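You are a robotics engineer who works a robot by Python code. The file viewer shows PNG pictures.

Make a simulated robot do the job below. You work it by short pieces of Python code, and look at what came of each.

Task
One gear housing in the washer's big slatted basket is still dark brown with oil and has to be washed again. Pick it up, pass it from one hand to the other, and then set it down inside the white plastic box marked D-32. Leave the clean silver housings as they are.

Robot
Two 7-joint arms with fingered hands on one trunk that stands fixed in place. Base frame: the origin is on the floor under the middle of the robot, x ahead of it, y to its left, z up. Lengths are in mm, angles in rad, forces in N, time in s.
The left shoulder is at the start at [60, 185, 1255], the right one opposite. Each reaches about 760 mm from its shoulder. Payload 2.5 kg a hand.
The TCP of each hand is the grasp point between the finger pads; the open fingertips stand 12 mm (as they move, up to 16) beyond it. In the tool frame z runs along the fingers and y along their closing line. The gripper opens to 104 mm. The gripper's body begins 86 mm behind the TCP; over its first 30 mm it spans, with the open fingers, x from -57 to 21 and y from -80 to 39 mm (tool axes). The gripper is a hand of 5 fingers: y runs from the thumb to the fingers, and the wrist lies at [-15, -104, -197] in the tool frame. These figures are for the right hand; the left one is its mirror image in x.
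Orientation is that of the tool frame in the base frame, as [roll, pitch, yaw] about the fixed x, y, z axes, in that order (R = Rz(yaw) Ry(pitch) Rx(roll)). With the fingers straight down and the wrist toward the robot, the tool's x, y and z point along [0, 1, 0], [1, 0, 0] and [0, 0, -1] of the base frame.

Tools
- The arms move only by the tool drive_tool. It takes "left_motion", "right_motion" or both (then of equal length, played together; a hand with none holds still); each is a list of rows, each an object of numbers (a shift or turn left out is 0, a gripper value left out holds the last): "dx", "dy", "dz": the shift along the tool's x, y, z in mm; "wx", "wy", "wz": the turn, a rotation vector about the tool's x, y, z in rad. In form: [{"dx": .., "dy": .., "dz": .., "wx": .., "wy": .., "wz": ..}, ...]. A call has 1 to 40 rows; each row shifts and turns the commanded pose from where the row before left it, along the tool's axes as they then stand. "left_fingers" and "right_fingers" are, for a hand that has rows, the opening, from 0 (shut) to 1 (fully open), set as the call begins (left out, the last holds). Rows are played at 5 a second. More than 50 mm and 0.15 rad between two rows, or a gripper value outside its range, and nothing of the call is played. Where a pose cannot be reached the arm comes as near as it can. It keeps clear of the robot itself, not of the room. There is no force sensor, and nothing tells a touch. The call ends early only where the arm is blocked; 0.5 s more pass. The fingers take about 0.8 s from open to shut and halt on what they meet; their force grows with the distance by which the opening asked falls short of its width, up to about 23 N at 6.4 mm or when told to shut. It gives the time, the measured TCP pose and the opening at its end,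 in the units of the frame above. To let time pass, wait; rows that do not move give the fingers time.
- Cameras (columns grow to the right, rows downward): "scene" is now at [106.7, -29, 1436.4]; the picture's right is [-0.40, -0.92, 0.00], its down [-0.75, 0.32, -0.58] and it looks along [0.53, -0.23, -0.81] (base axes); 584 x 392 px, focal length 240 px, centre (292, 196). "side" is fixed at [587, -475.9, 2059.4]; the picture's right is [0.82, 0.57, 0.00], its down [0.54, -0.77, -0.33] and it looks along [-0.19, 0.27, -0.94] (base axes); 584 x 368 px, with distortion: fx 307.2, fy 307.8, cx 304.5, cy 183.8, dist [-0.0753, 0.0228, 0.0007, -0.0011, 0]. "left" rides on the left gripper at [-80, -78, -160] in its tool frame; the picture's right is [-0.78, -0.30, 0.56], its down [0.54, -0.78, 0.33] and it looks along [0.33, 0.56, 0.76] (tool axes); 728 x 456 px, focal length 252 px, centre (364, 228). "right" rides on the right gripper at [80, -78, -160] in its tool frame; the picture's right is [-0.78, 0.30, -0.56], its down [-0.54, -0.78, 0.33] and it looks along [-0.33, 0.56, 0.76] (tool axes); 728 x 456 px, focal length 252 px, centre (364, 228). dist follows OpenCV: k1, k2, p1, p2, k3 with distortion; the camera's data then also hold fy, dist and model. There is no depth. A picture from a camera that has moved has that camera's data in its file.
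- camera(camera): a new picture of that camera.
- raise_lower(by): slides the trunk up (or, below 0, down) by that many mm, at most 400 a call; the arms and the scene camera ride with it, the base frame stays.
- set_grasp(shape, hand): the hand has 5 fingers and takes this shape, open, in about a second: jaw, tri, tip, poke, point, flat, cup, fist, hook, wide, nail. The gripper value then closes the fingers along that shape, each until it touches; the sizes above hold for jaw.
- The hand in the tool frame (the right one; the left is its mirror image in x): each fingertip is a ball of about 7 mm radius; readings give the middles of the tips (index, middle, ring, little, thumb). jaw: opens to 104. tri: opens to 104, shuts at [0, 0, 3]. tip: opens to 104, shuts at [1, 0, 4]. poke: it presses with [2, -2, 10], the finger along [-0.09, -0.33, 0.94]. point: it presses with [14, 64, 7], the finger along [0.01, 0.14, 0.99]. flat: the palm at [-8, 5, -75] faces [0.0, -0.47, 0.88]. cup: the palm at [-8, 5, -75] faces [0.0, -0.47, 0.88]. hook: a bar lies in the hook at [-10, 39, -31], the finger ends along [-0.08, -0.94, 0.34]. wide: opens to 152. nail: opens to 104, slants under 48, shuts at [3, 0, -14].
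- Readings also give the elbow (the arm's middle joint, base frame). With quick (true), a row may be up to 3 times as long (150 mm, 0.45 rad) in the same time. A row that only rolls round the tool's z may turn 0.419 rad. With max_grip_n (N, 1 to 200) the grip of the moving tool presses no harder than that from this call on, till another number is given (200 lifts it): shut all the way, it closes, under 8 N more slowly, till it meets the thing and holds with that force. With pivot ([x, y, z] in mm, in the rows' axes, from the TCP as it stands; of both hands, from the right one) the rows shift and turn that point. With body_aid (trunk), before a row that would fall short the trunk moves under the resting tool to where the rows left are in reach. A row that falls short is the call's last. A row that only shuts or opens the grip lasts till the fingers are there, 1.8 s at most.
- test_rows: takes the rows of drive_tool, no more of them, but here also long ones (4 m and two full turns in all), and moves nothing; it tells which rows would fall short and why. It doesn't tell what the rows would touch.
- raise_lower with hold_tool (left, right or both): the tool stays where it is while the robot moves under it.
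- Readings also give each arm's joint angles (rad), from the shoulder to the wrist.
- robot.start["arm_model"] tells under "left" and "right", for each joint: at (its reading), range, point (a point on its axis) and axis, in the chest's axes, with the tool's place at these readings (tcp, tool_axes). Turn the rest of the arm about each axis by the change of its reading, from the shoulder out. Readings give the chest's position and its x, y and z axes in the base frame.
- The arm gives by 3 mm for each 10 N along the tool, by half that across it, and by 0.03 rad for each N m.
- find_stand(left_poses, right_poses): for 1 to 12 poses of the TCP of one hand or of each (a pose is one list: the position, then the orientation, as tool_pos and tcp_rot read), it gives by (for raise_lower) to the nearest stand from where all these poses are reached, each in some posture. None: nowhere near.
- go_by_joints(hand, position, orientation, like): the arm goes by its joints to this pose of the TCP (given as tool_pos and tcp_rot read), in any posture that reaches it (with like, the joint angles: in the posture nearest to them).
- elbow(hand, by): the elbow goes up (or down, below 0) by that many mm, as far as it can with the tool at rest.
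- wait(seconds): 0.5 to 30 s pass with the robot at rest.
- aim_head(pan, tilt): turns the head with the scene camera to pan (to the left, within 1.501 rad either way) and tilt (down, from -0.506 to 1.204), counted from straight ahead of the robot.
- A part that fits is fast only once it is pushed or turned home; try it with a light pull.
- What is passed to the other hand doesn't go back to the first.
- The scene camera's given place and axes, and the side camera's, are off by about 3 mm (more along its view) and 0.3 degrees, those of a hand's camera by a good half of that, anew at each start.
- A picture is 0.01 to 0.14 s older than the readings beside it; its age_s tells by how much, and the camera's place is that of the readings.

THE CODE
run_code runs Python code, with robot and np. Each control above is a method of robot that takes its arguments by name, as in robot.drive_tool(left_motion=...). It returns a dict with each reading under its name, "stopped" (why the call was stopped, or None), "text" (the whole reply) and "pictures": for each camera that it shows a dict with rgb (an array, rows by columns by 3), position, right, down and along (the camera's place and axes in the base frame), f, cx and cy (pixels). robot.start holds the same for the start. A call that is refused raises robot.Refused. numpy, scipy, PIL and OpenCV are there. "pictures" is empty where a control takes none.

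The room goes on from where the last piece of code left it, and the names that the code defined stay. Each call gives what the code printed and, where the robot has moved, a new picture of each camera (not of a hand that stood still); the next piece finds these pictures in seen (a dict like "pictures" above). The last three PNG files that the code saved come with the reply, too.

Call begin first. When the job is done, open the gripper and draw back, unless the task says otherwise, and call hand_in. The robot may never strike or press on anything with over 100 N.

Request:
begin()

```text
The code runs in /workdir/runs/start0.
clock: 0.0
left_tool_pos: [423.8, 320.8, 1274.7]
left_tcp_rot: [-3.141, 0.0, 1.57]
left_width: 103.7
left_shape: jaw
left_fingertips: [[-5.9, 57.9, 2.8], [11.1, 58.3, 4.9], [28.1, 60.2, -0.4], [42.3, 56.5, -19.0], [-0.3, -59.3, 2.0]]
left_joint angles: [1.435, 1.049, -0.456, 1.749, 1.257, -2.011, 0.421]
left_elbow: [200.3, 415.5, 1255.0]
right_tool_pos: [428.5, -402.7, 1187.1]
right_tcp_rot: [-3.14, 0.0, 1.57]
right_width: 103.5
right_shape: jaw
right_fingertips: [[5.4, 58.0, 3.4], [-11.5, 58.7, 3.9], [-28.1, 59.3, 0.3], [-42.2, 56.9, -18.5], [-0.6, -59.3, 1.5]]
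right_joint angles: [0.112, 1.813, 0.143, 1.728, 1.73, -1.147, 0.206]
right_elbow: [71.9, -445.6, 1326.6]
trunk travel left (down, up): [-650.0, 290.0]
chest position: [-0.3, -0.5, 1254.0]
chest axes: [[1.0, -0.0002, 0.0], [0.0002, 1.0, 0.0], [0.0, 0.0, 1.0]]
head pan, tilt: [-0.41, 0.949]
at 0 s; pictures: scene, right, left, side
```

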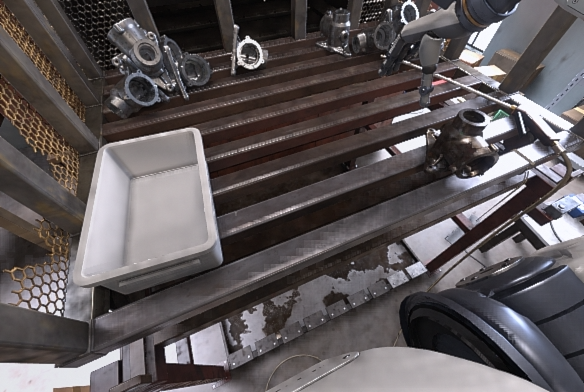

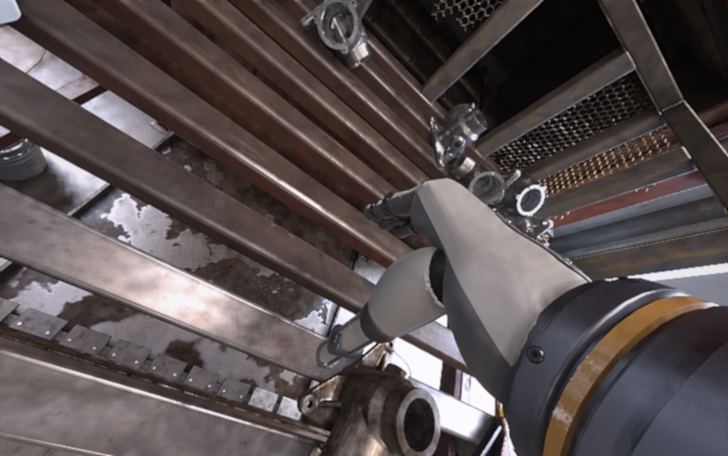

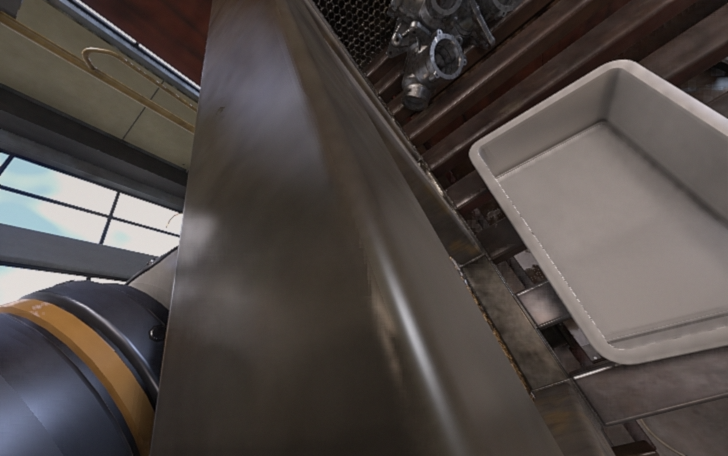

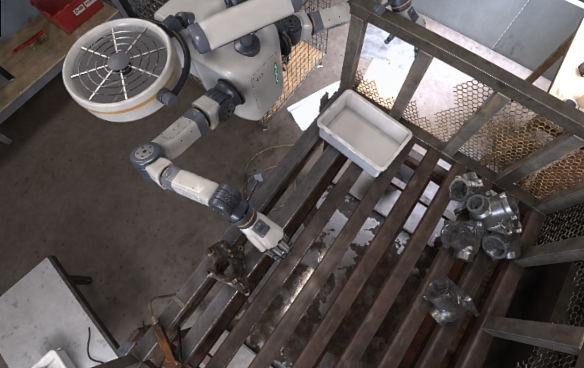

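```python
import cv2, json
from PIL import Image
S=robot.start
print(S.keys())
for k,p in S['pictures'].items():
    print(k,{a:(b if a!='rgb' else b.shape) for a,b in p.items()})
print(S['arm_model'])
def up(p,name,s=3,box=None):
    im=p['rgb'] if isinstance(p,dict) else p
    if box: im=im[box[1]:box[3],box[0]:box[2]]
    Image.fromarray(cv2.resize(im,None,fx=s,fy=s,interpolation=cv2.INTER_CUBIC)).save(name)
up(S['pictures']['scene'],'a.png',3)
up(S['pictures']['side'],'b.png',3)
```

```text
dict_keys(['stopped', 'text', 'clock', 'left_tool_pos', 'left_tcp_rot', 'left_width', 'left_shape', 'left_fingertips', 'left_joint angles', 'left_elbow', 'right_tool_pos', 'right_tcp_rot', 'right_width', 'right_shape', 'right_fingertips', 'right_joint angles', 'right_elbow', 'trunk travel left (down, up)', 'chest position', 'chest axes', 'head pan, tilt', 'pictures', 'arm_model'])
scene {'position': array([ 106.7,  -29. , 1436.4]), 'right': array([-0.3992, -0.9169,  0.    ]), 'down': array([-0.7454,  0.3245, -0.5823]), 'along': array([ 0.5339, -0.2325, -0.813 ]), 'f': 240.3, 'cx': 292.0, 'cy': 196.0, 'age_s': 0.04, 'rgb': (392, 584, 3)}
right {'position': array([ 349. , -322.1, 1346.1]), 'right': array([ 0.2943, -0.7763,  0.5574]), 'down': array([-0.7772, -0.5338, -0.3333]), 'along': array([ 0.5563, -0.3351, -0.7605]), 'f': 252.2, 'cx': 364.0, 'cy': 228.0, 'age_s': 0.021, 'rgb': (456, 728, 3)}
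left {'position': array([ 346.5,  239.3, 1435.9]), 'right': array([-0.2951, -0.7765, -0.5567]), 'down': array([-0.7769,  0.5342, -0.3331]), 'along': array([ 0.5561,  0.3341, -0.761 ]), 'f': 252.2, 'cx': 364.0, 'cy': 228.0, 'age_s': 0.034, 'rgb': (456, 728, 3)}
side {'position': array([ 587. , -475.9, 2059.4]), 'right': array([0.8185, 0.5745, 0.    ]), 'down': array([ 0.5415, -0.7714, -0.3342]), 'along': array([-0.192 ,  0.2735, -0.9425]), 'f': 307.2, 'cx': 304.5, 'cy': 183.8, 'fy': 307.8, 'dist': array([-0.0753,  0.0228,  0.0007, -0.0011,  0.    ]), 'model': 'radial', 'age_s': 0.048, 'rgb': (368, 584, 3)}
{'left': {'at': [1.43466, 1.04947, -0.45553, 1.74969, 1.25646, -2.0101, 0.42028], 'range': [[-1.15192, 2.96706], [-0.40143, 2.56563], [-2.56563, 2.56563], [0.03491, 2.51327], [-2.86234, 2.86234], [-2.00713, 2.00713], [-3.00197, 3.00197]], 'point': [[60.0, 126.2, 0.0], [60.0, 185.0, 0.0], [100.0, 255.2, -5.5], [203.2, 414.7, -1.5], [248.3, 400.2, 69.8], [319.8, 334.8, 217.7], [352.9, 334.8, 173.8]], 'axis': [[0.0, -1.0, 0.0], [0.1356, 0.0, 0.9908], [-0.4935, -0.8671, 0.0675], [0.7118, -0.4473, -0.5415], [-0.404, 0.3699, -0.8366], [-0.3263, -0.9127, -0.246], [-0.6017, -0.0002, 0.7987]], 'slides': [False, False, False, False, False, False, False], 'tcp': [424.2, 319.9, 20.4], 'tool_axes': [[0.0004, 1.0, 0.0005], [1.0, -0.0004, -0.0002], [-0.0002, 0.0005, -1.0]]}, 'right': {'at': [0.1124, 1.8134, 0.14364, 1.72718, 1.72945, -1.14686, 0.20577], 'range': [[-1.15192, 2.96706], [-0.40143, 2.56563], [-2.56563, 2.56563], [0.03491, 2.51327], [-2.86234, 2.86234], [-2.00713, 2.00713], [-3.00197, 3.00197]], 'point': [[60.0, -126.2, 0.0], [60.0, -185.0, 0.0], [57.8, -263.6, 19.3], [72.1, -446.4, 69.4], [154.5, -450.1, 92.3], [324.2, -417.3, 129.2], [357.4, -417.4, 85.3]], 'axis': [[0.0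, -1.0, 0.0], [-0.9937, 0.0, -0.1121], [-0.0269, -0.9707, 0.2387], [-0.25, 0.2378, 0.9386], [0.9603, 0.1852, 0.2088], [0.1621, -0.9791, 0.1229], [0.6021, -0.0005, -0.7984]], 'slides': [False, False, False, False, False, False, False], 'tcp': [428.8, -402.4, -68.0], 'tool_axes': [[0.001, 1.0, 0.0001], [1.0, -0.001, 0.0004], [0.0004, 0.0001, -1.0]]}}
at 0 s; pictures: a.png, b.png
```

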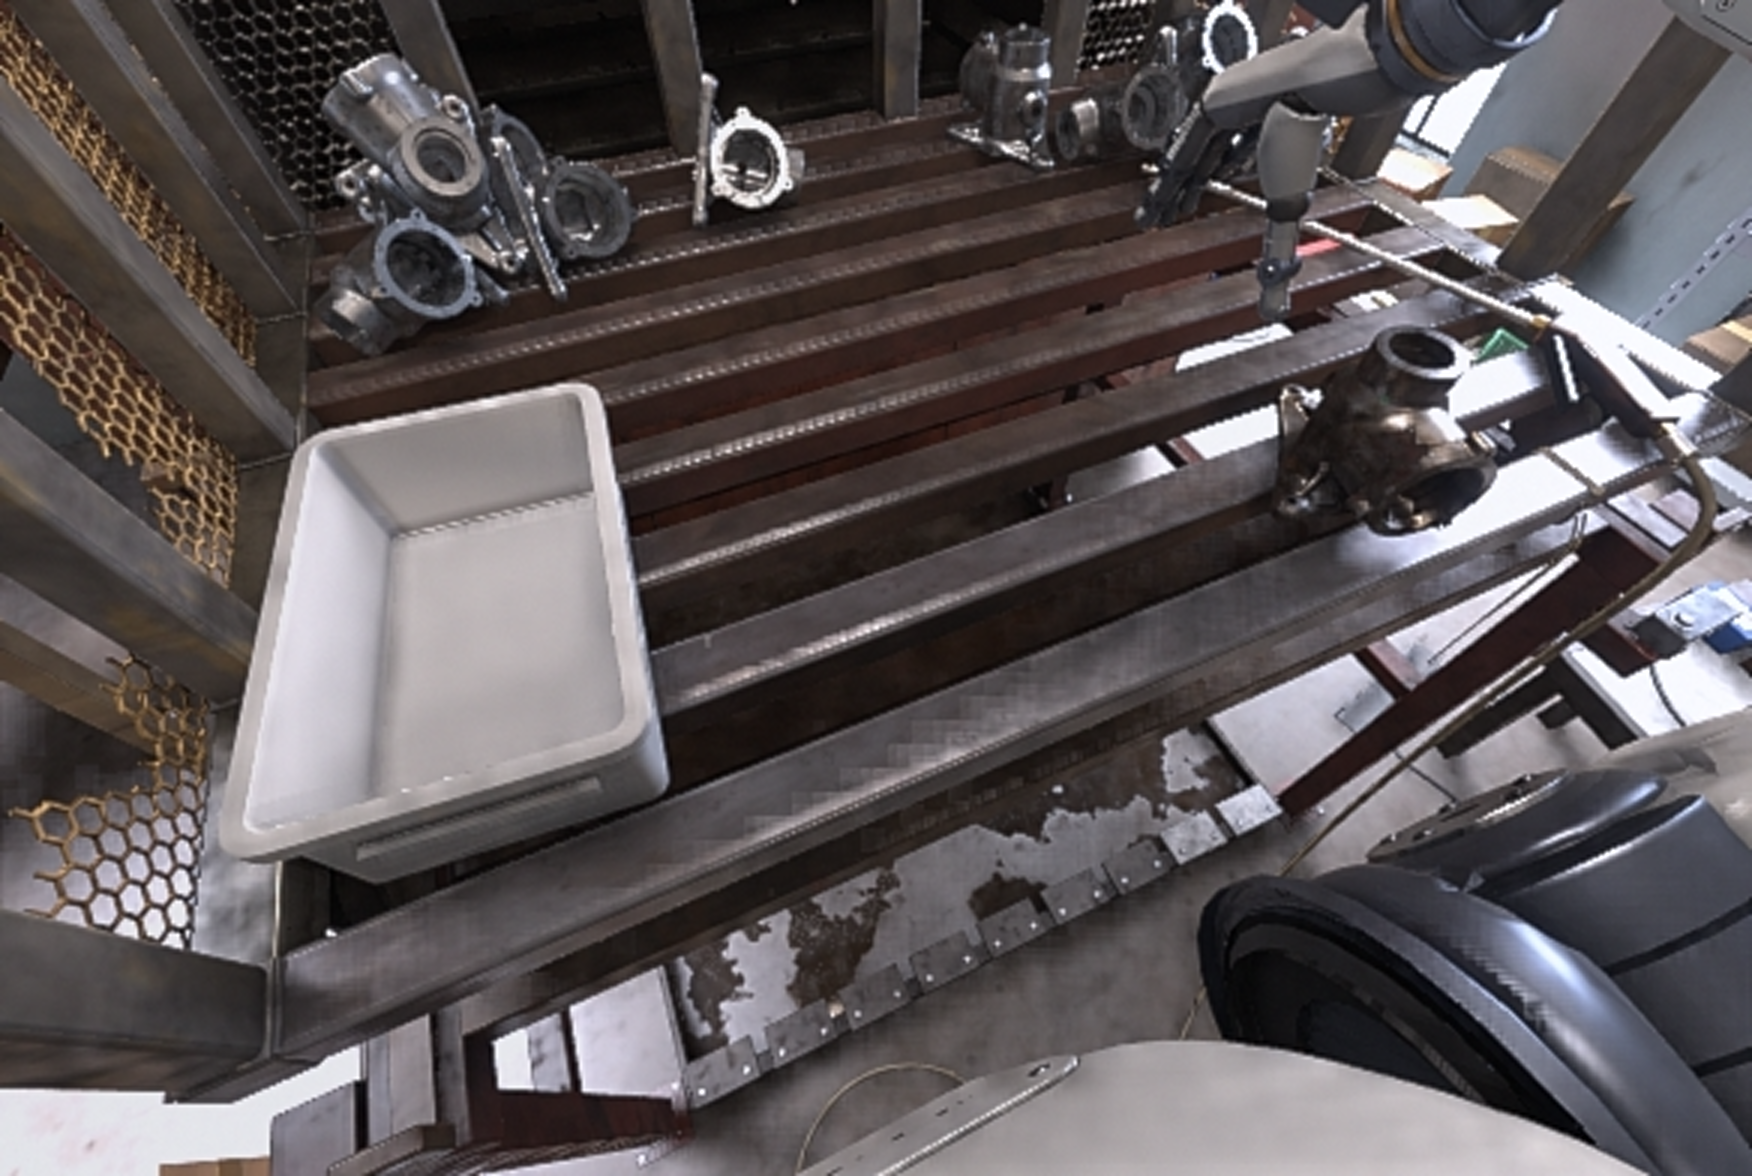

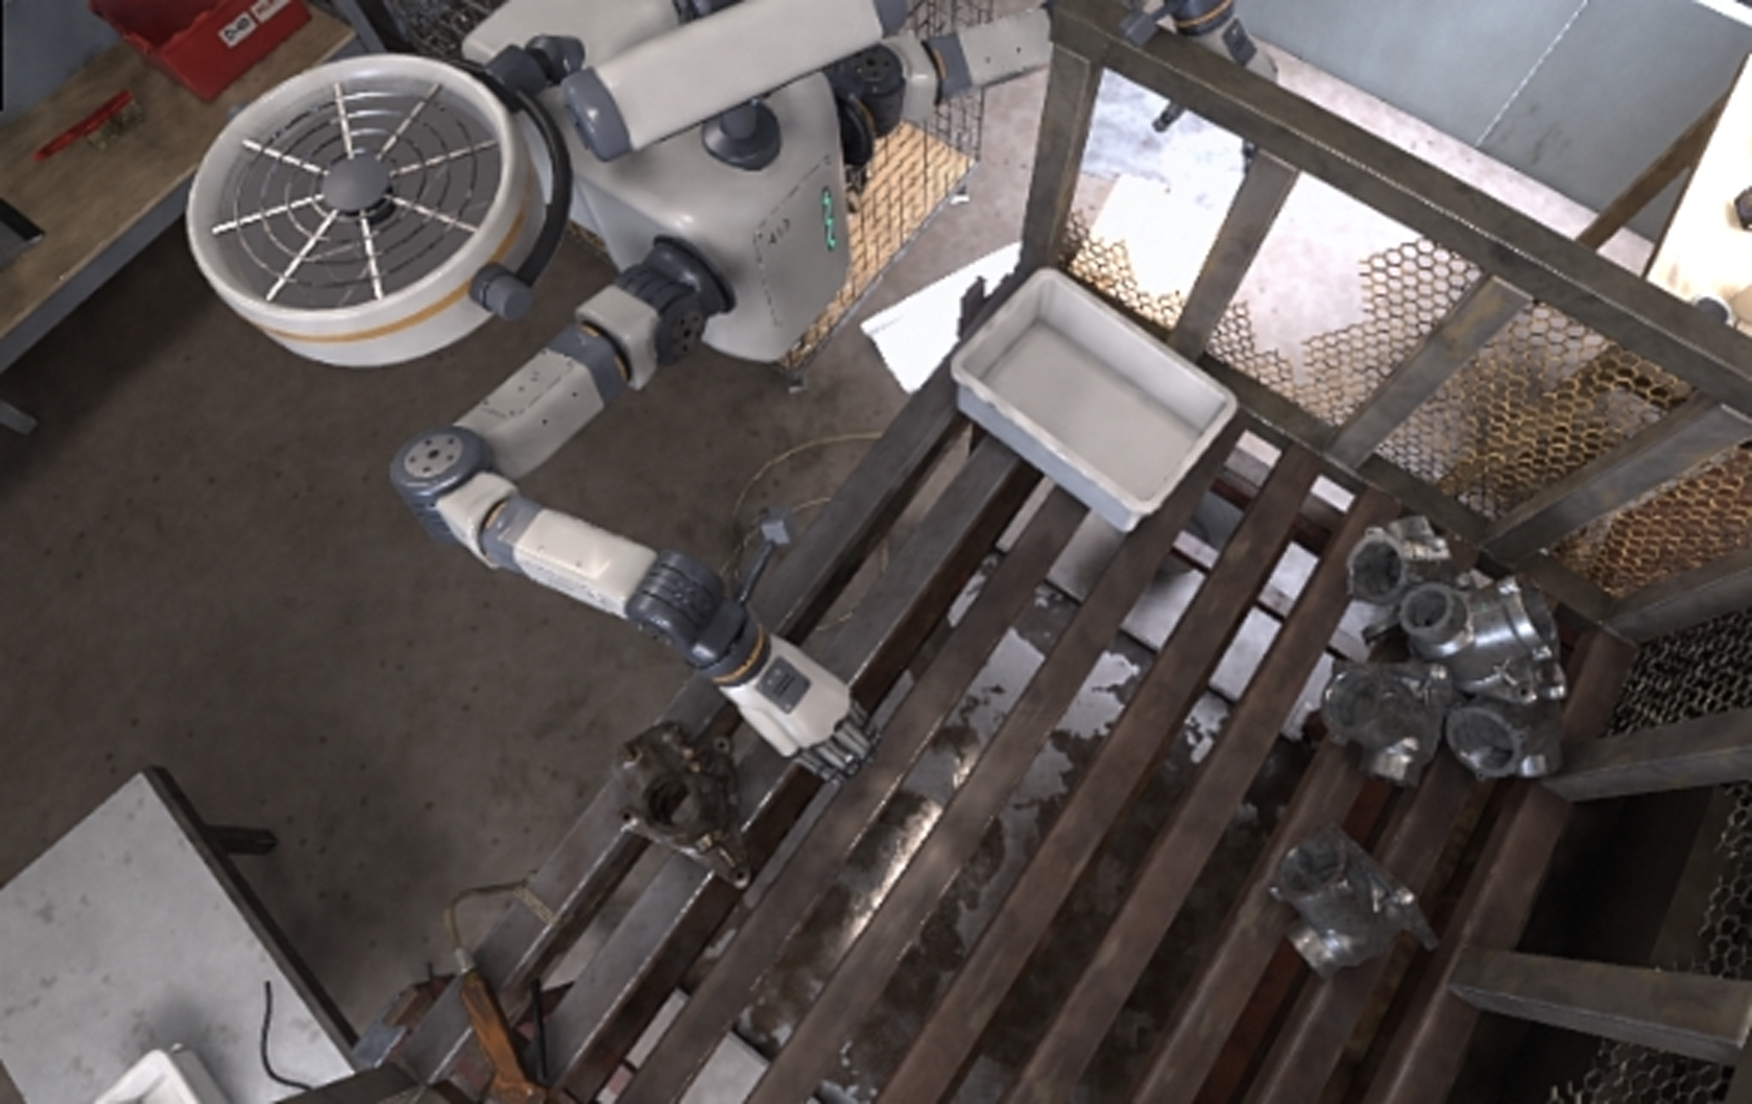

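```python
from scipy.spatial.transform import Rotation as Ro
def ray(p,u,v):
    fy=p.get('fy',p['f'])
    if 'dist' in p and p['dist'] is not None:
        K=np.array([[p['f'],0,p['cx']],[0,fy,p['cy']],[0,0,1.]])
        x,y=cv2.undistortPoints(np.array([[[u,v]]],float),K,np.array(p['dist'],float))[0,0]
    else:
        x,y=(u-p['cx'])/p['f'],(v-p['cy'])/fy
    d=x*np.array(p['right'])+y*np.array(p['down'])+np.array(p['along'])
    return np.array(p['position'],float),d/np.linalg.norm(d)
def proj(p,P):
    P=np.atleast_2d(np.array(P,float))-p['position']
    c=np.stack([P@p['right'],P@p['down'],P@p['along']],1)
    x,y=c[:,0]/c[:,2],c[:,1]/c[:,2]
    if 'dist' in p and p['dist'] is not None:
        k1,k2,p1,p2,k3=p['dist'];r2=x*x+y*y;s=1+k1*r2+k2*r2**2+k3*r2**3
        x,y=x*s+2*p1*x*y+p2*(r2+2*x*x),y*s+p1*(r2+2*y*y)+2*p2*x*y
    return np.stack([p['cx']+p['f']*x,p['cy']+p.get('fy',p['f'])*y],1)
def tri(*obs):
    A=np.zeros((3,3));b=np.zeros(3);R=[]
    for p,u,v in obs:
        o,d=ray(p,u,v);M=np.eye(3)-np.outer(d,d);A+=M;b+=M@o;R.append((o,M))
    X=np.linalg.solve(A,b)
    return X.round(1),[round(float(np.linalg.norm(M@(X-o))),1) for o,M in R]
def onz(p,u,v,z,ax=2):
    o,d=ray(p,u,v);return (o+d*(z-o[ax])/d[ax]).round(1)
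P0=S['pictures']
H={}
for n,(pa,ti) in dict(l=(0.7,0.5),r=(-1.3,0.8),f=(0.0,0.3)).items():
    r=robot.aim_head(pan=pa,tilt=ti)
    H[n]=r['pictures'].get('scene') or robot.camera(camera='scene')['pictures']['scene']
    up(H[n],n+'.png',2.5)
print(r['text'])
```

```text
clock: 5.9
left_tool_pos: [423.8, 320.9, 1274.7]
left_tcp_rot: [-3.141, 0.0, 1.57]
left_width: 103.7
left_shape: jaw
left_fingertips: [[-5.9, 57.9, 2.8], [11.1, 58.3, 4.9], [28.1, 60.2, -0.4], [42.3, 56.5, -19.0], [-0.3, -59.3, 2.0]]
left_joint angles: [1.435, 1.049, -0.456, 1.751, 1.257, -2.011, 0.421]
left_elbow: [200.3, 415.5, 1255.0]
right_tool_pos: [428.6, -402.6, 1187.1]
right_tcp_rot: [-3.14, 0.0, 1.57]
right_width: 103.5
right_shape: jaw
right_fingertips: [[5.4, 58.0, 3.4], [-11.5, 58.7, 3.9], [-28.1, 59.3, 0.3], [-42.2, 56.9, -18.5], [-0.6, -59.3, 1.5]]
right_joint angles: [0.112, 1.813, 0.143, 1.728, 1.73, -1.147, 0.206]
right_elbow: [71.9, -445.6, 1326.6]
trunk travel left (down, up): [-650.0, 290.0]
chest position: [-0.3, -0.5, 1254.0]
chest axes: [[1.0, 0.0, 0.0], [0.0, 1.0, 0.0], [0.0, 0.0, 1.0]]
head pan, tilt: [0.0, 0.3]
at 6 s; pictures: scene, side, l.png, r.png, f.png
```

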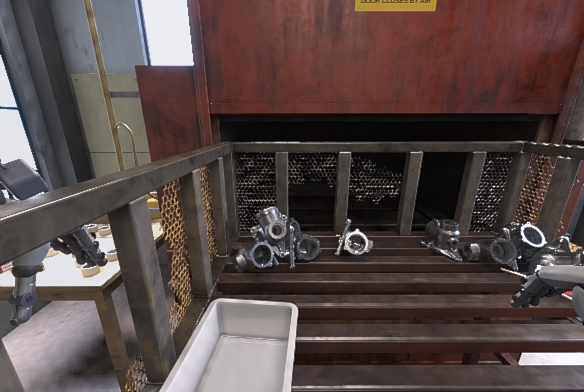

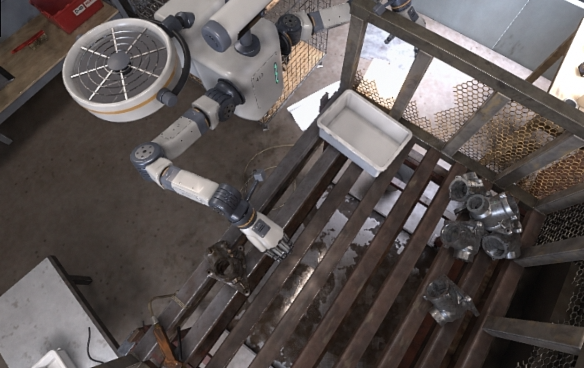

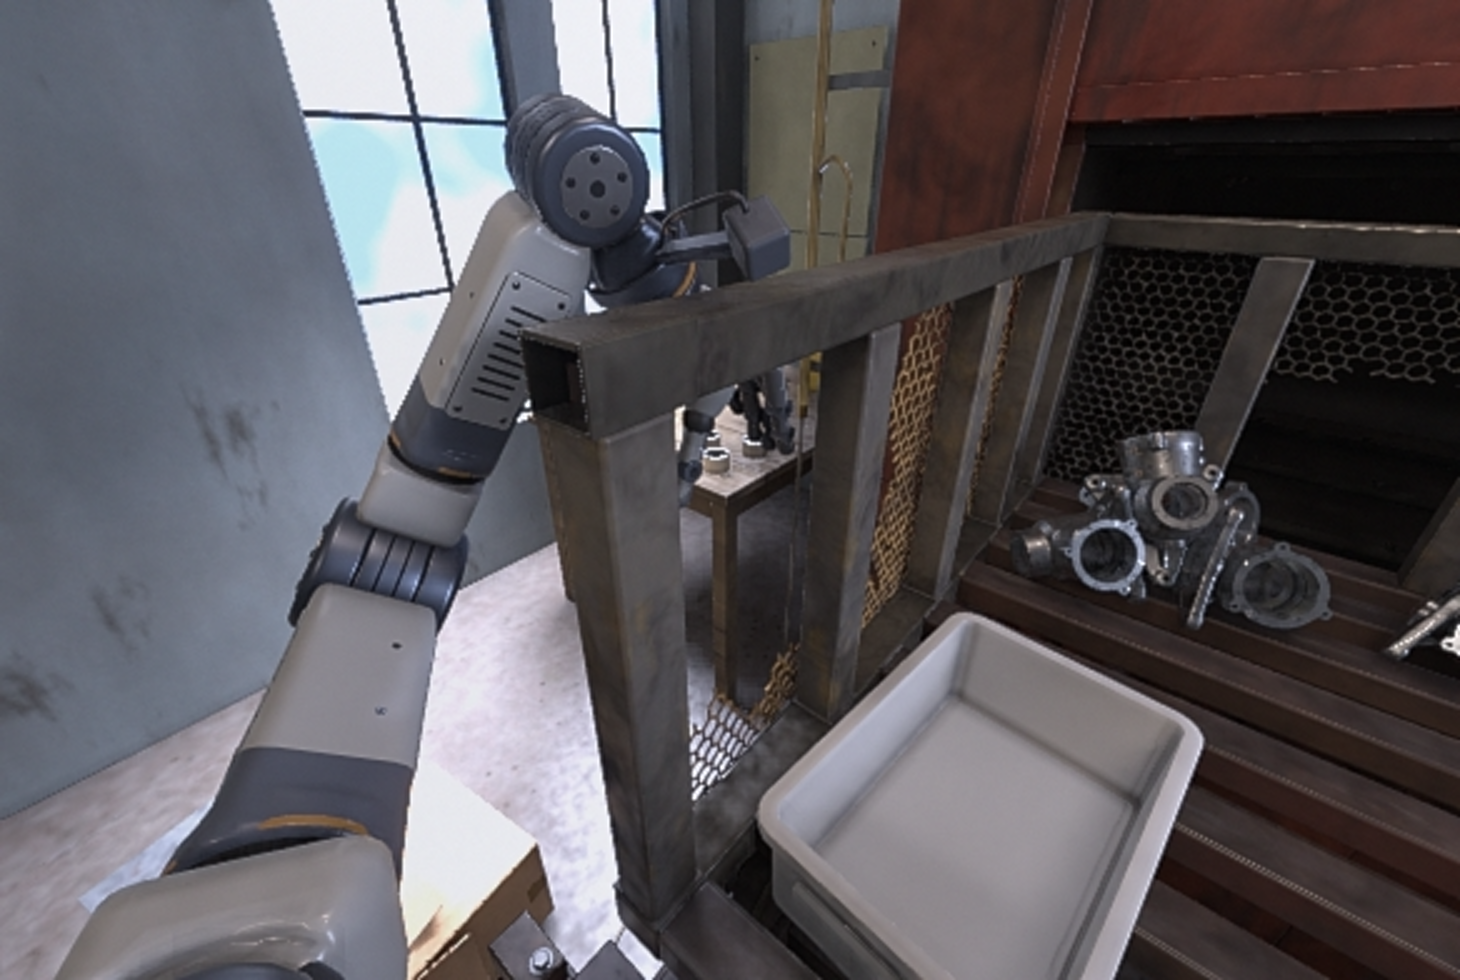

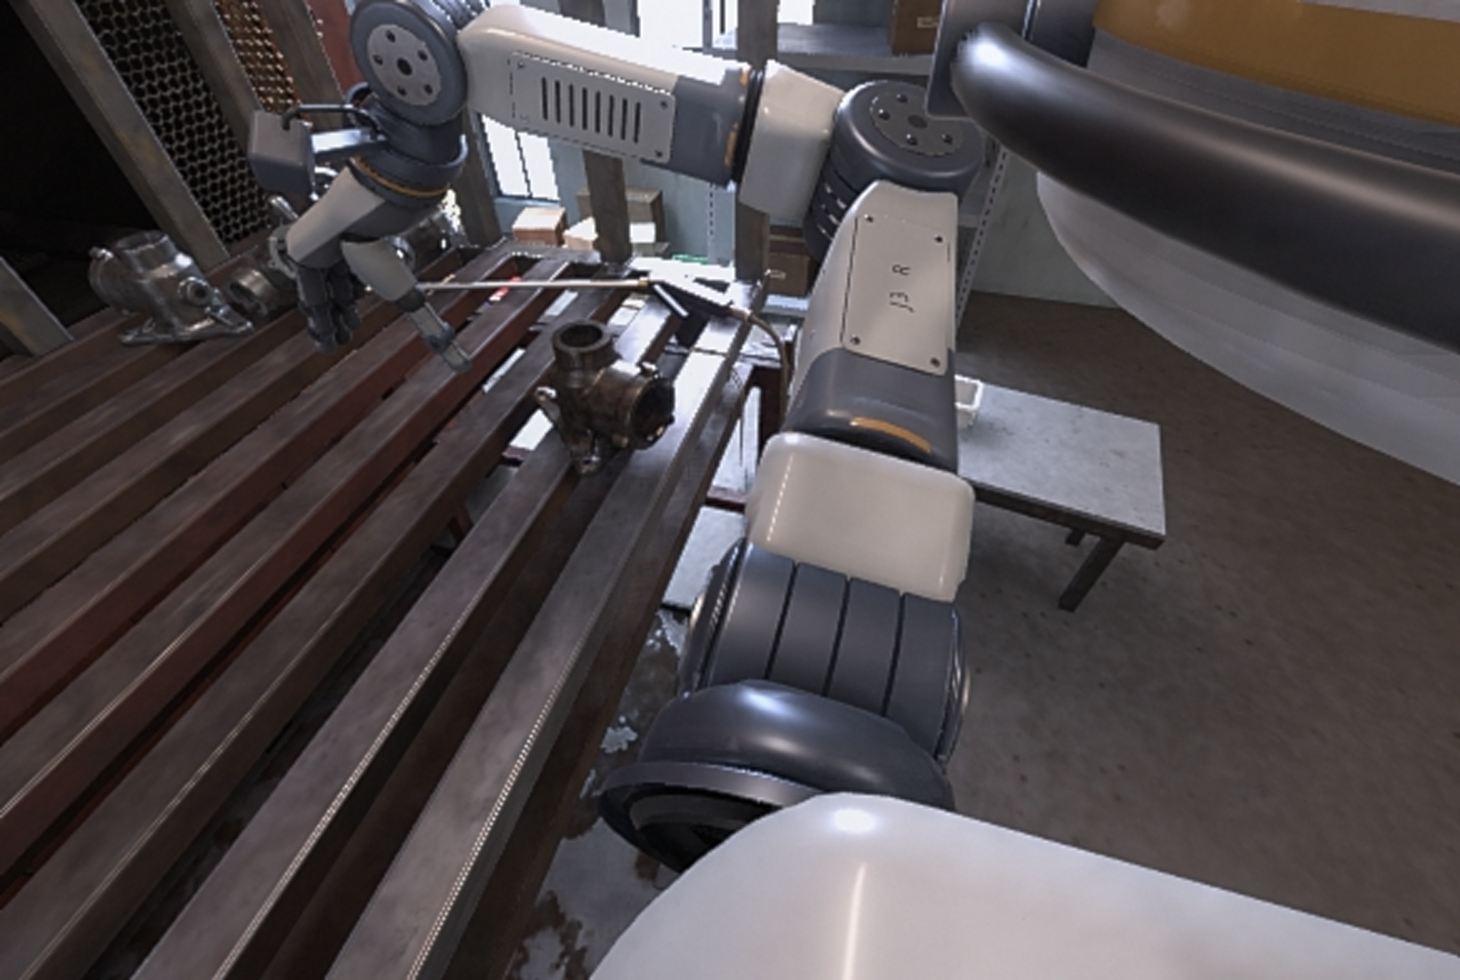

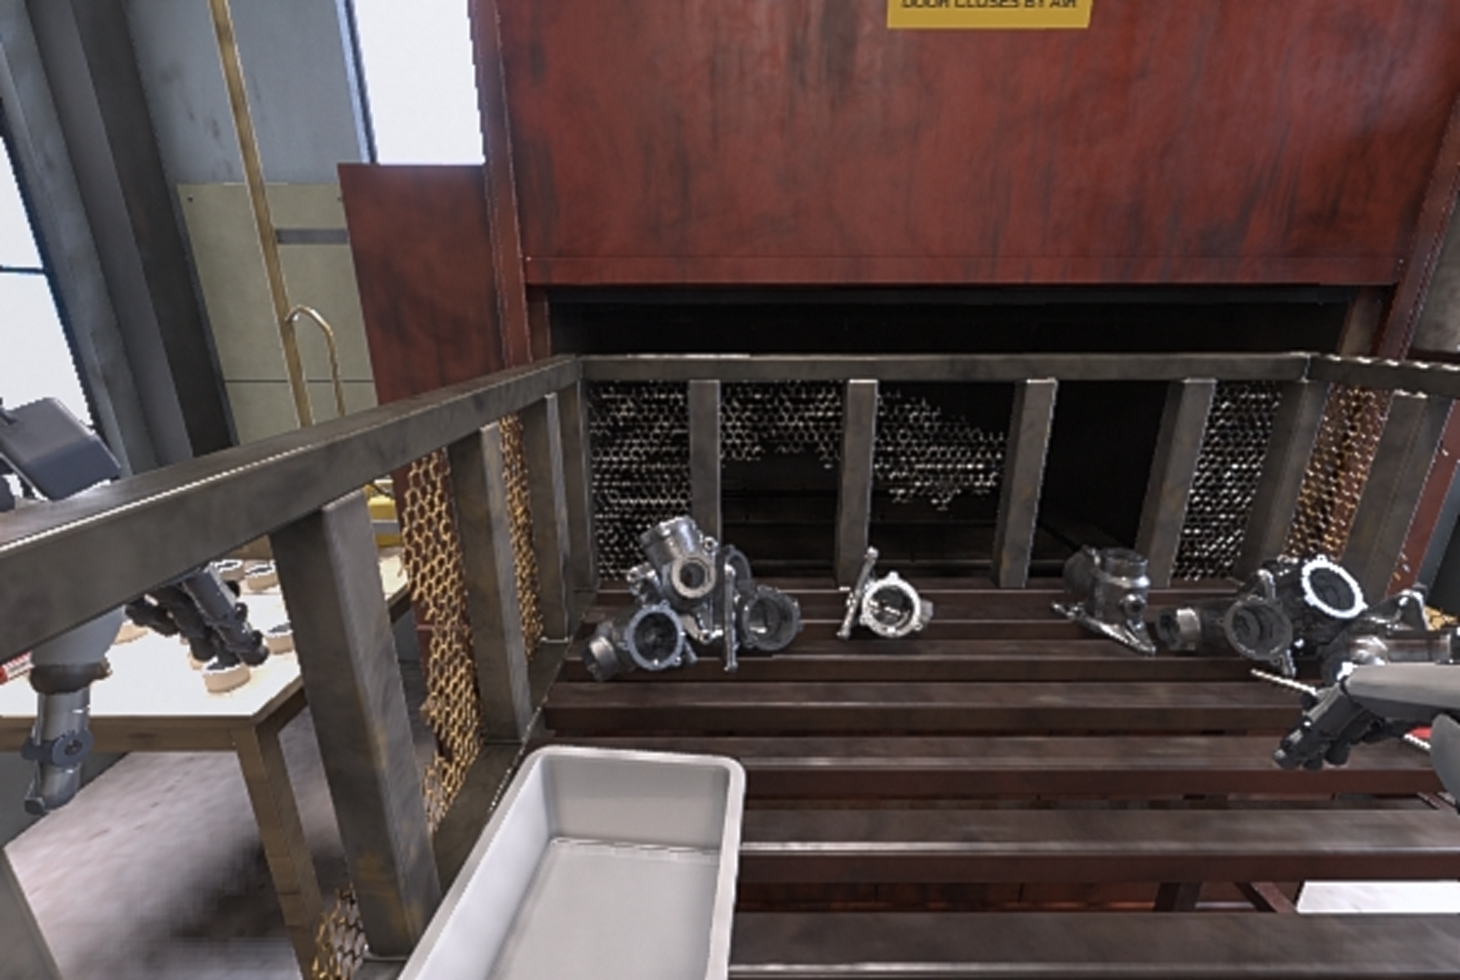

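```python
sc,sd,rc,lc=P0['scene'],P0['side'],P0['right'],P0['left']
for n,a,b in [('FL',(308,437),(1236,400)),('FR',(592,388),(1140,513)),('NR',(645,745),(952,365)),('NL',(226,852),(1045,270)),('htop',(1420,352),(672,800))]:
    print(n,tri((sc,a[0]/3,a[1]/3),(sd,b[0]/3,b[1]/3)))
print('htop',tri((sc,1420/3,352/3),(rc,418,423),(H['r'],583/2.5,336/2.5)))
print('post foot',tri((sc,275/3,965/3),(H['l'],708/2.5,880/2.5)))
for k in H: print(k,H[k]['position'])
up(sd,'a.png',8,(190,220,270,310))
up(sc,'b.png',8,(410,95,510,190))
up(rc,'c.png',6,(280,330,460,456))
```

```text
FL (array([ 595.7,  177.2, 1100.5]), [0.9, 0.9])
FR (array([ 574.5,  -10. , 1096.2]), [1.3, 1.3])
NR (array([ 290.8,   22.1, 1093.3]), [3.2, 3.2])
NL (array([ 311.3,  205.2, 1097.7]), [1.0, 1.0])
htop (array([ 349.7, -555.6, 1118.7]), [0.6, 0.6])
htop (array([ 352.9, -559.8, 1114.8]), [1.0, 1.9, 0.9])
post foot (array([ 280.8,  225. , 1032. ]), [1.5, 1.5])
l [ 109.5   58.8 1473.9]
r [  61.6  -77.6 1447.8]
f [ 133.4   -0.  1492.2]
at 6 s; pictures: a.png, b.png, c.png
```

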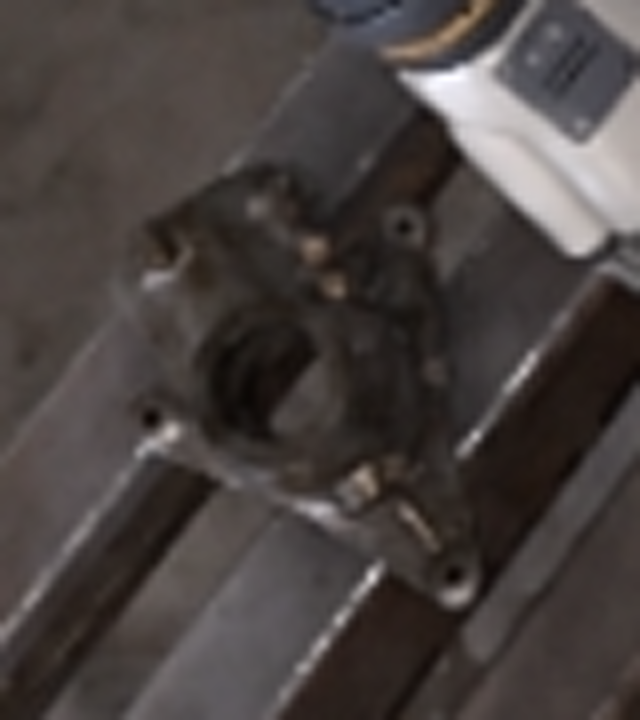

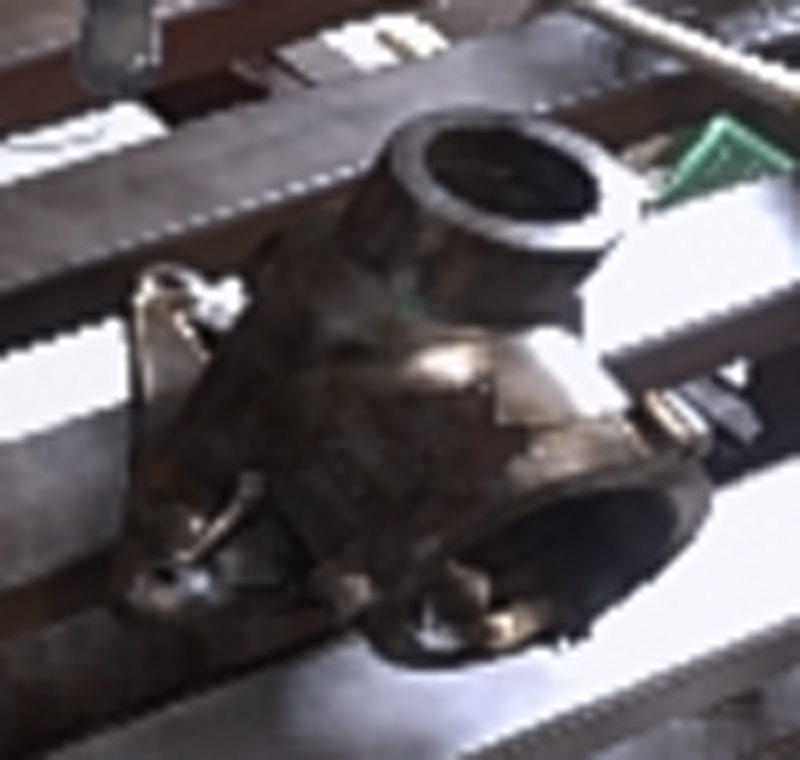

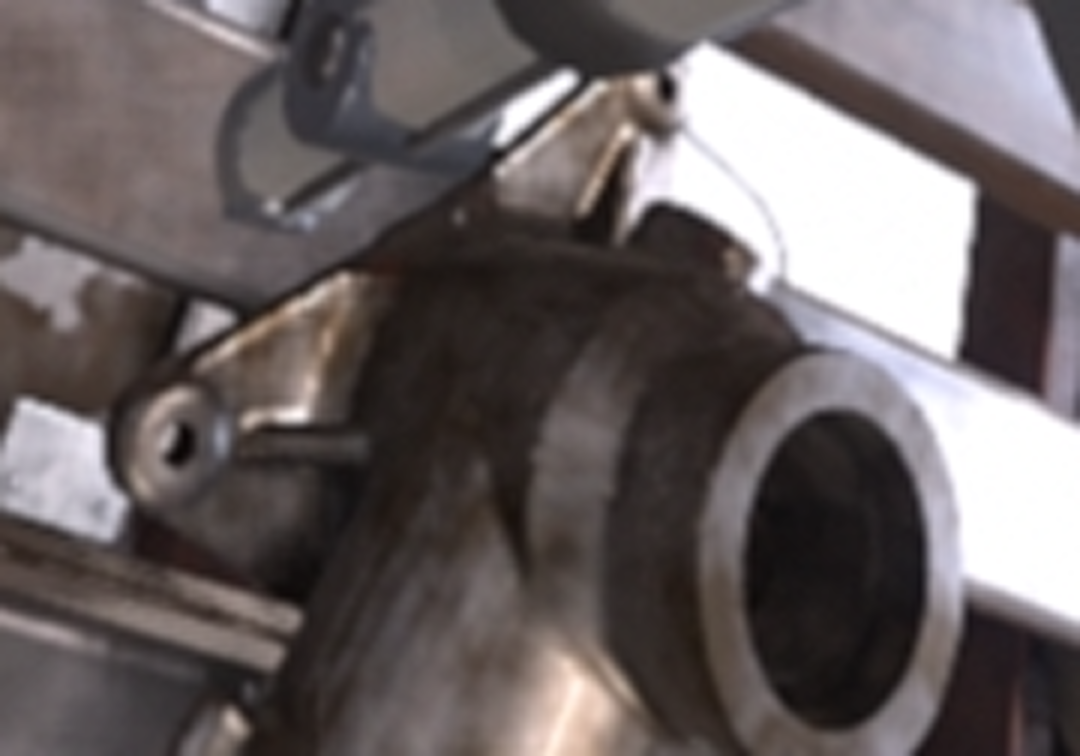

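```python
L=H['l'];F=H['f']
print('rail near top inner',onz(L,583/2.5,347/2.5,225,1),'bottom',onz(L,590/2.5,432/2.5,225,1))
print('post near foot',onz(L,660/2.5,935/2.5,225,1))
print('rail far top inner',tri((L,1108/2.5,215/2.5),(F,582/2.5,358/2.5)))
print('rail near top inner',tri((L,583/2.5,347/2.5),(sd,1052/3,8/3)))
print('post2 top',tri((L,870/2.5,335/2.5),(F,325/2.5,507/2.5),(sd,1262/3,150/3)))
# housing
def sdp(u,v): return (sd,190+u/8,220+v/8)
def scp(u,v): return (sc,410+u/8,95+v/8)
def rcp(u,v): return (rc,280+u/6,330+v/6)
print('earA',tri(sdp(403,227),scp(168,578),rcp(180,440)))
print('earB',tri(sdp(455,575),scp(172,280),rcp(665,90)))
print('top',tri(scp(512,175),rcp(835,570)))
for u,v in [(700,570),(962,560),(830,350),(745,570),(928,570),(840,410),(840,730)]:
    print(onz(*rcp(u,v),1116))
print('earC',onz(*sdp(152,415),1015))
r=robot.aim_head(pan=-1.05,tilt=0.55); H['h']=r['pictures']['scene']
up(H['h'],'a.png',8,(230,140,350,260))
```

```text
rail near top inner [ 230.1  225.  1419.8] bottom [ 228.8  225.  1389.4]
post near foot [ 236.1  225.  1034.6]
rail far top inner (array([1189. ,  255. , 1405.5]), [2.4, 2.4])
rail near top inner (array([ 244.9,  246.3, 1413.7]), [0.9, 0.9])
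post2 top (array([ 486.9,  251.9, 1371.2]), [1.1, 0.6, 0.9])
earA (array([ 331.5, -485.6, 1012.4]), [2.4, 1.3, 3.6])
earB (array([ 435.7, -582.5, 1012.8]), [1.7, 0.4, 2.1])
top (array([ 351.9, -558.3, 1117.1]), [1.2, 1.2])
[ 345.9 -528.9 1116. ]
[ 360.8 -588.4 1116. ]
[ 382.9 -549.3 1116. ]
[ 348.  -538.3 1116. ]
[ 357.4 -580.1 1116. ]
[ 374.8 -553.8 1116. ]
[ 332.3 -564.2 1116. ]
earC [ 292.9 -607.  1015. ]
Traceback (most recent call last):
  File "code4", line 18, in <module>
    r=robot.aim_head(pan=-1.05,tilt=0.55); H['h']=r['pictures']['scene']
                                                  ~~~~~~~~~~~~~^^^^^^^^^
KeyError: 'scene'
at 8 s; pictures: scene, side
```

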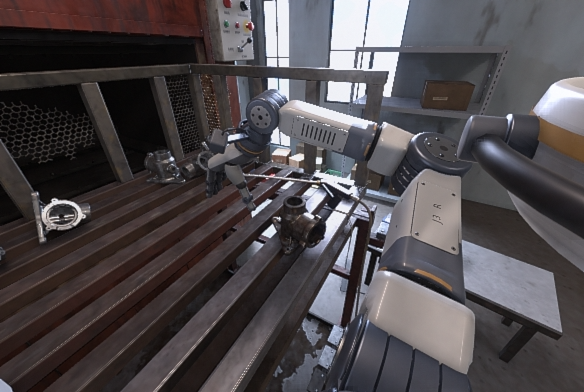

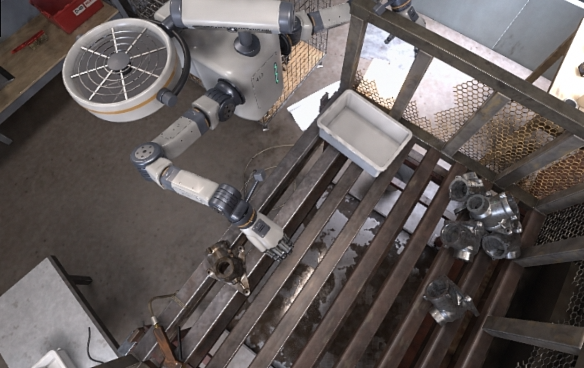

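```python
AM=S['arm_model']
last=S
def Rm(rpy): return Ro.from_euler('xyz',rpy).as_matrix()
def rpy(R): return Ro.from_matrix(R).as_euler('xyz')
def pose(h,r=None):
    r=r or last
    return np.array(r[h+'_tool_pos'],float),Rm(r[h+'_tcp_rot'])
def fk(h,q,cz=1255.):
    m=AM[h];R=np.eye(3);t=np.zeros(3);pts=[];axs=[]
    for i in range(7):
        a=np.array(m['axis'][i]);a=a/np.linalg.norm(a);p=np.array(m['point'][i])
        pts.append(R@p+t);axs.append(R@a)
        Ri=Ro.from_rotvec(a*(q[i]-m['at'][i])).as_matrix()
        t=R@(p-Ri@p)+t;R=R@Ri
    off=np.array([0,0,cz])
    return R@np.array(m['tcp'])+t+off,R@np.array(m['tool_axes']).T,np.array(pts)+off,np.array(axs)
def mkrows(p0,R0,way,step=25.,ang=0.08,n=None):
    rows=[];p,R=p0,R0
    for (p1,R1) in way:
        p1=np.array(p1,float);rv=Ro.from_matrix(R.T@R1).as_rotvec()
        k=n or max(1,int(np.ceil(max(np.linalg.norm(p1-p)/step,np.linalg.norm(rv)/ang))))
        pa=p.copy();d=(p1-pa)/k
        for i in range(k):
            dl=R.T@d;w=rv/k
            rows.append(dict(dx=float(dl[0]),dy=float(dl[1]),dz=float(dl[2]),wx=float(w[0]),wy=float(w[1]),wz=float(w[2])))
            R=R@Ro.from_rotvec(w).as_matrix()
        p=p1
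    return rows
def show(r=None):
    r=r or last
    print('t',r['clock'],'stopped',r['stopped'],'chest',r['chest position'])
    for h in('left','right'):
        print(' ',h,r[h+'_tool_pos'],r[h+'_tcp_rot'],'w',r[h+'_width'],'elb',r[h+'_elbow'],'q',r[h+'_joint angles'])
def mv(h,p=None,R=None,way=None,step=25.,ang=0.08,f=None,test=False,**kw):
    global last
    p0,R0=pose(h)
    if way is None: way=[(p0 if p is None else p,R0 if R is None else R)]
    rows=mkrows(p0,R0,way,step,ang)
    if test:
        t=robot.test_rows(**{h+'_motion':rows});print(t['text']);return t
    a={h+'_motion':rows}
    if f is not None:a[h+'_fingers']=f
    last=robot.drive_tool(**a,**kw);show()
    return last
def cam(c): return robot.camera(camera=c)['pictures'][c]
last=robot.aim_head(pan=0.7,tilt=0.4)
p,R=pose('left')
mv('left',p+[0,30,10],test=True)
mv('left',p+[0,30,10],step=10)
print(last['text'])
```

```text
every row is in reach
left fingertips at the last pose, as now bent (base frame): [[482.0, 344.0, 1282.0], [483.0, 361.0, 1281.0], [484.0, 378.0, 1285.0], [481.0, 393.0, 1304.0], [365.0, 350.0, 1283.0]]
t 11.0 stopped None chest [-0.0, 0.4, 1262.4]
  left [424.3, 351.1, 1286.6] [-3.141, 0.0, 1.57] w 103.7 elb [185.5, 426.0, 1267.6] q [1.47, 1.129, -0.506, 1.67, 1.293, -1.951, 0.325]
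  right [428.5, -402.6, 1187.1] [-3.14, 0.0, 1.57] w 103.5 elb [70.5, -448.4, 1326.8] q [0.129, 1.791, 0.12, 1.742, 1.703, -1.143, 0.213]
clock: 11.0
left_tool_pos: [424.3, 351.1, 1286.6]
left_tcp_rot: [-3.141, 0.0, 1.57]
left_width: 103.7
left_shape: jaw
left_fingertips: [[-5.9, 57.9, 2.8], [11.1, 58.3, 4.9], [28.1, 60.2, -0.4], [42.3, 56.5, -19.0], [-0.3, -59.3, 2.0]]
left_joint angles: [1.47, 1.129, -0.506, 1.67, 1.293, -1.951, 0.325]
left_elbow: [185.5, 426.0, 1267.6]
right_tool_pos: [428.5, -402.6, 1187.1]
right_tcp_rot: [-3.14, 0.0, 1.57]
right_width: 103.5
right_shape: jaw
right_fingertips: [[5.4, 58.0, 3.4], [-11.5, 58.7, 3.9], [-28.1, 59.3, 0.3], [-42.2, 56.9, -18.5], [-0.6, -59.3, 1.5]]
right_joint angles: [0.129, 1.791, 0.12, 1.742, 1.703, -1.143, 0.213]
right_elbow: [70.5, -448.4, 1326.8]
left joints allow a turn about the tool's z of: [1.222, -1.92]
trunk travel left (down, up): [-650.0, 290.0]
chest position: [-0.0, 0.4, 1262.4]
chest axes: [[1.0, 0.0, 0.0], [0.0, 1.0, 0.0], [0.0, 0.0, 1.0]]
head pan, tilt: [0.702, 0.4]
at 11 s; pictures: scene, left, side
```

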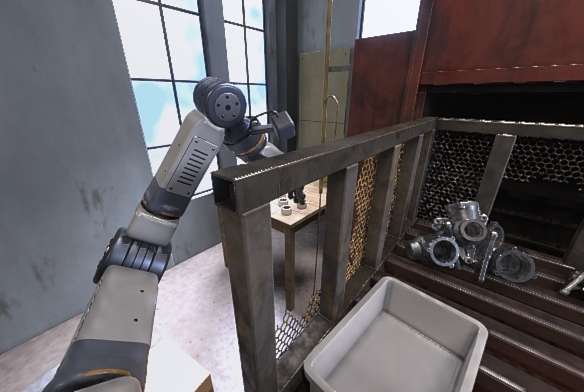

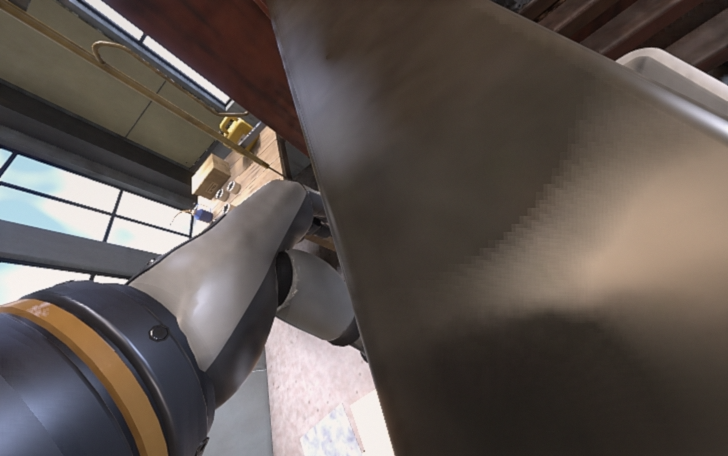

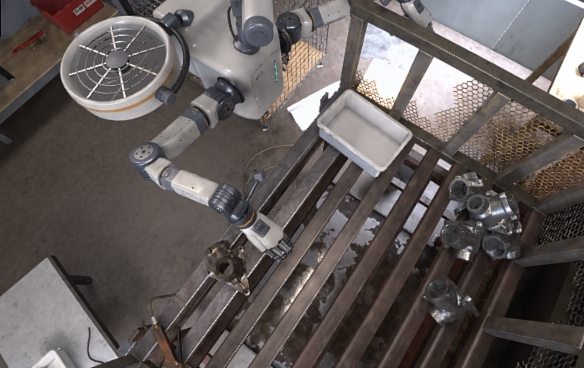

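```python
last=robot.raise_lower(by=200);show()
last=robot.aim_head(pan=0.7,tilt=0.7)
H['l2']=cam('scene')
up(H['l2'],'a.png',2.5)
```

```text
t 14.1 stopped None chest [-1.1, -0.3, 1463.7]
  left [424.0, 349.6, 1485.0] [-3.141, 0.0, 1.57] w 103.7 elb [183.6, 424.0, 1467.0] q [1.464, 1.129, -0.503, 1.674, 1.292, -1.95, 0.326]
  right [428.5, -403.0, 1386.3] [-3.14, 0.0, 1.57] w 103.5 elb [67.9, -447.2, 1525.8] q [0.136, 1.791, 0.112, 1.744, 1.703, -1.14, 0.213]
at 15 s; pictures: scene, right, left, side, a.png
```

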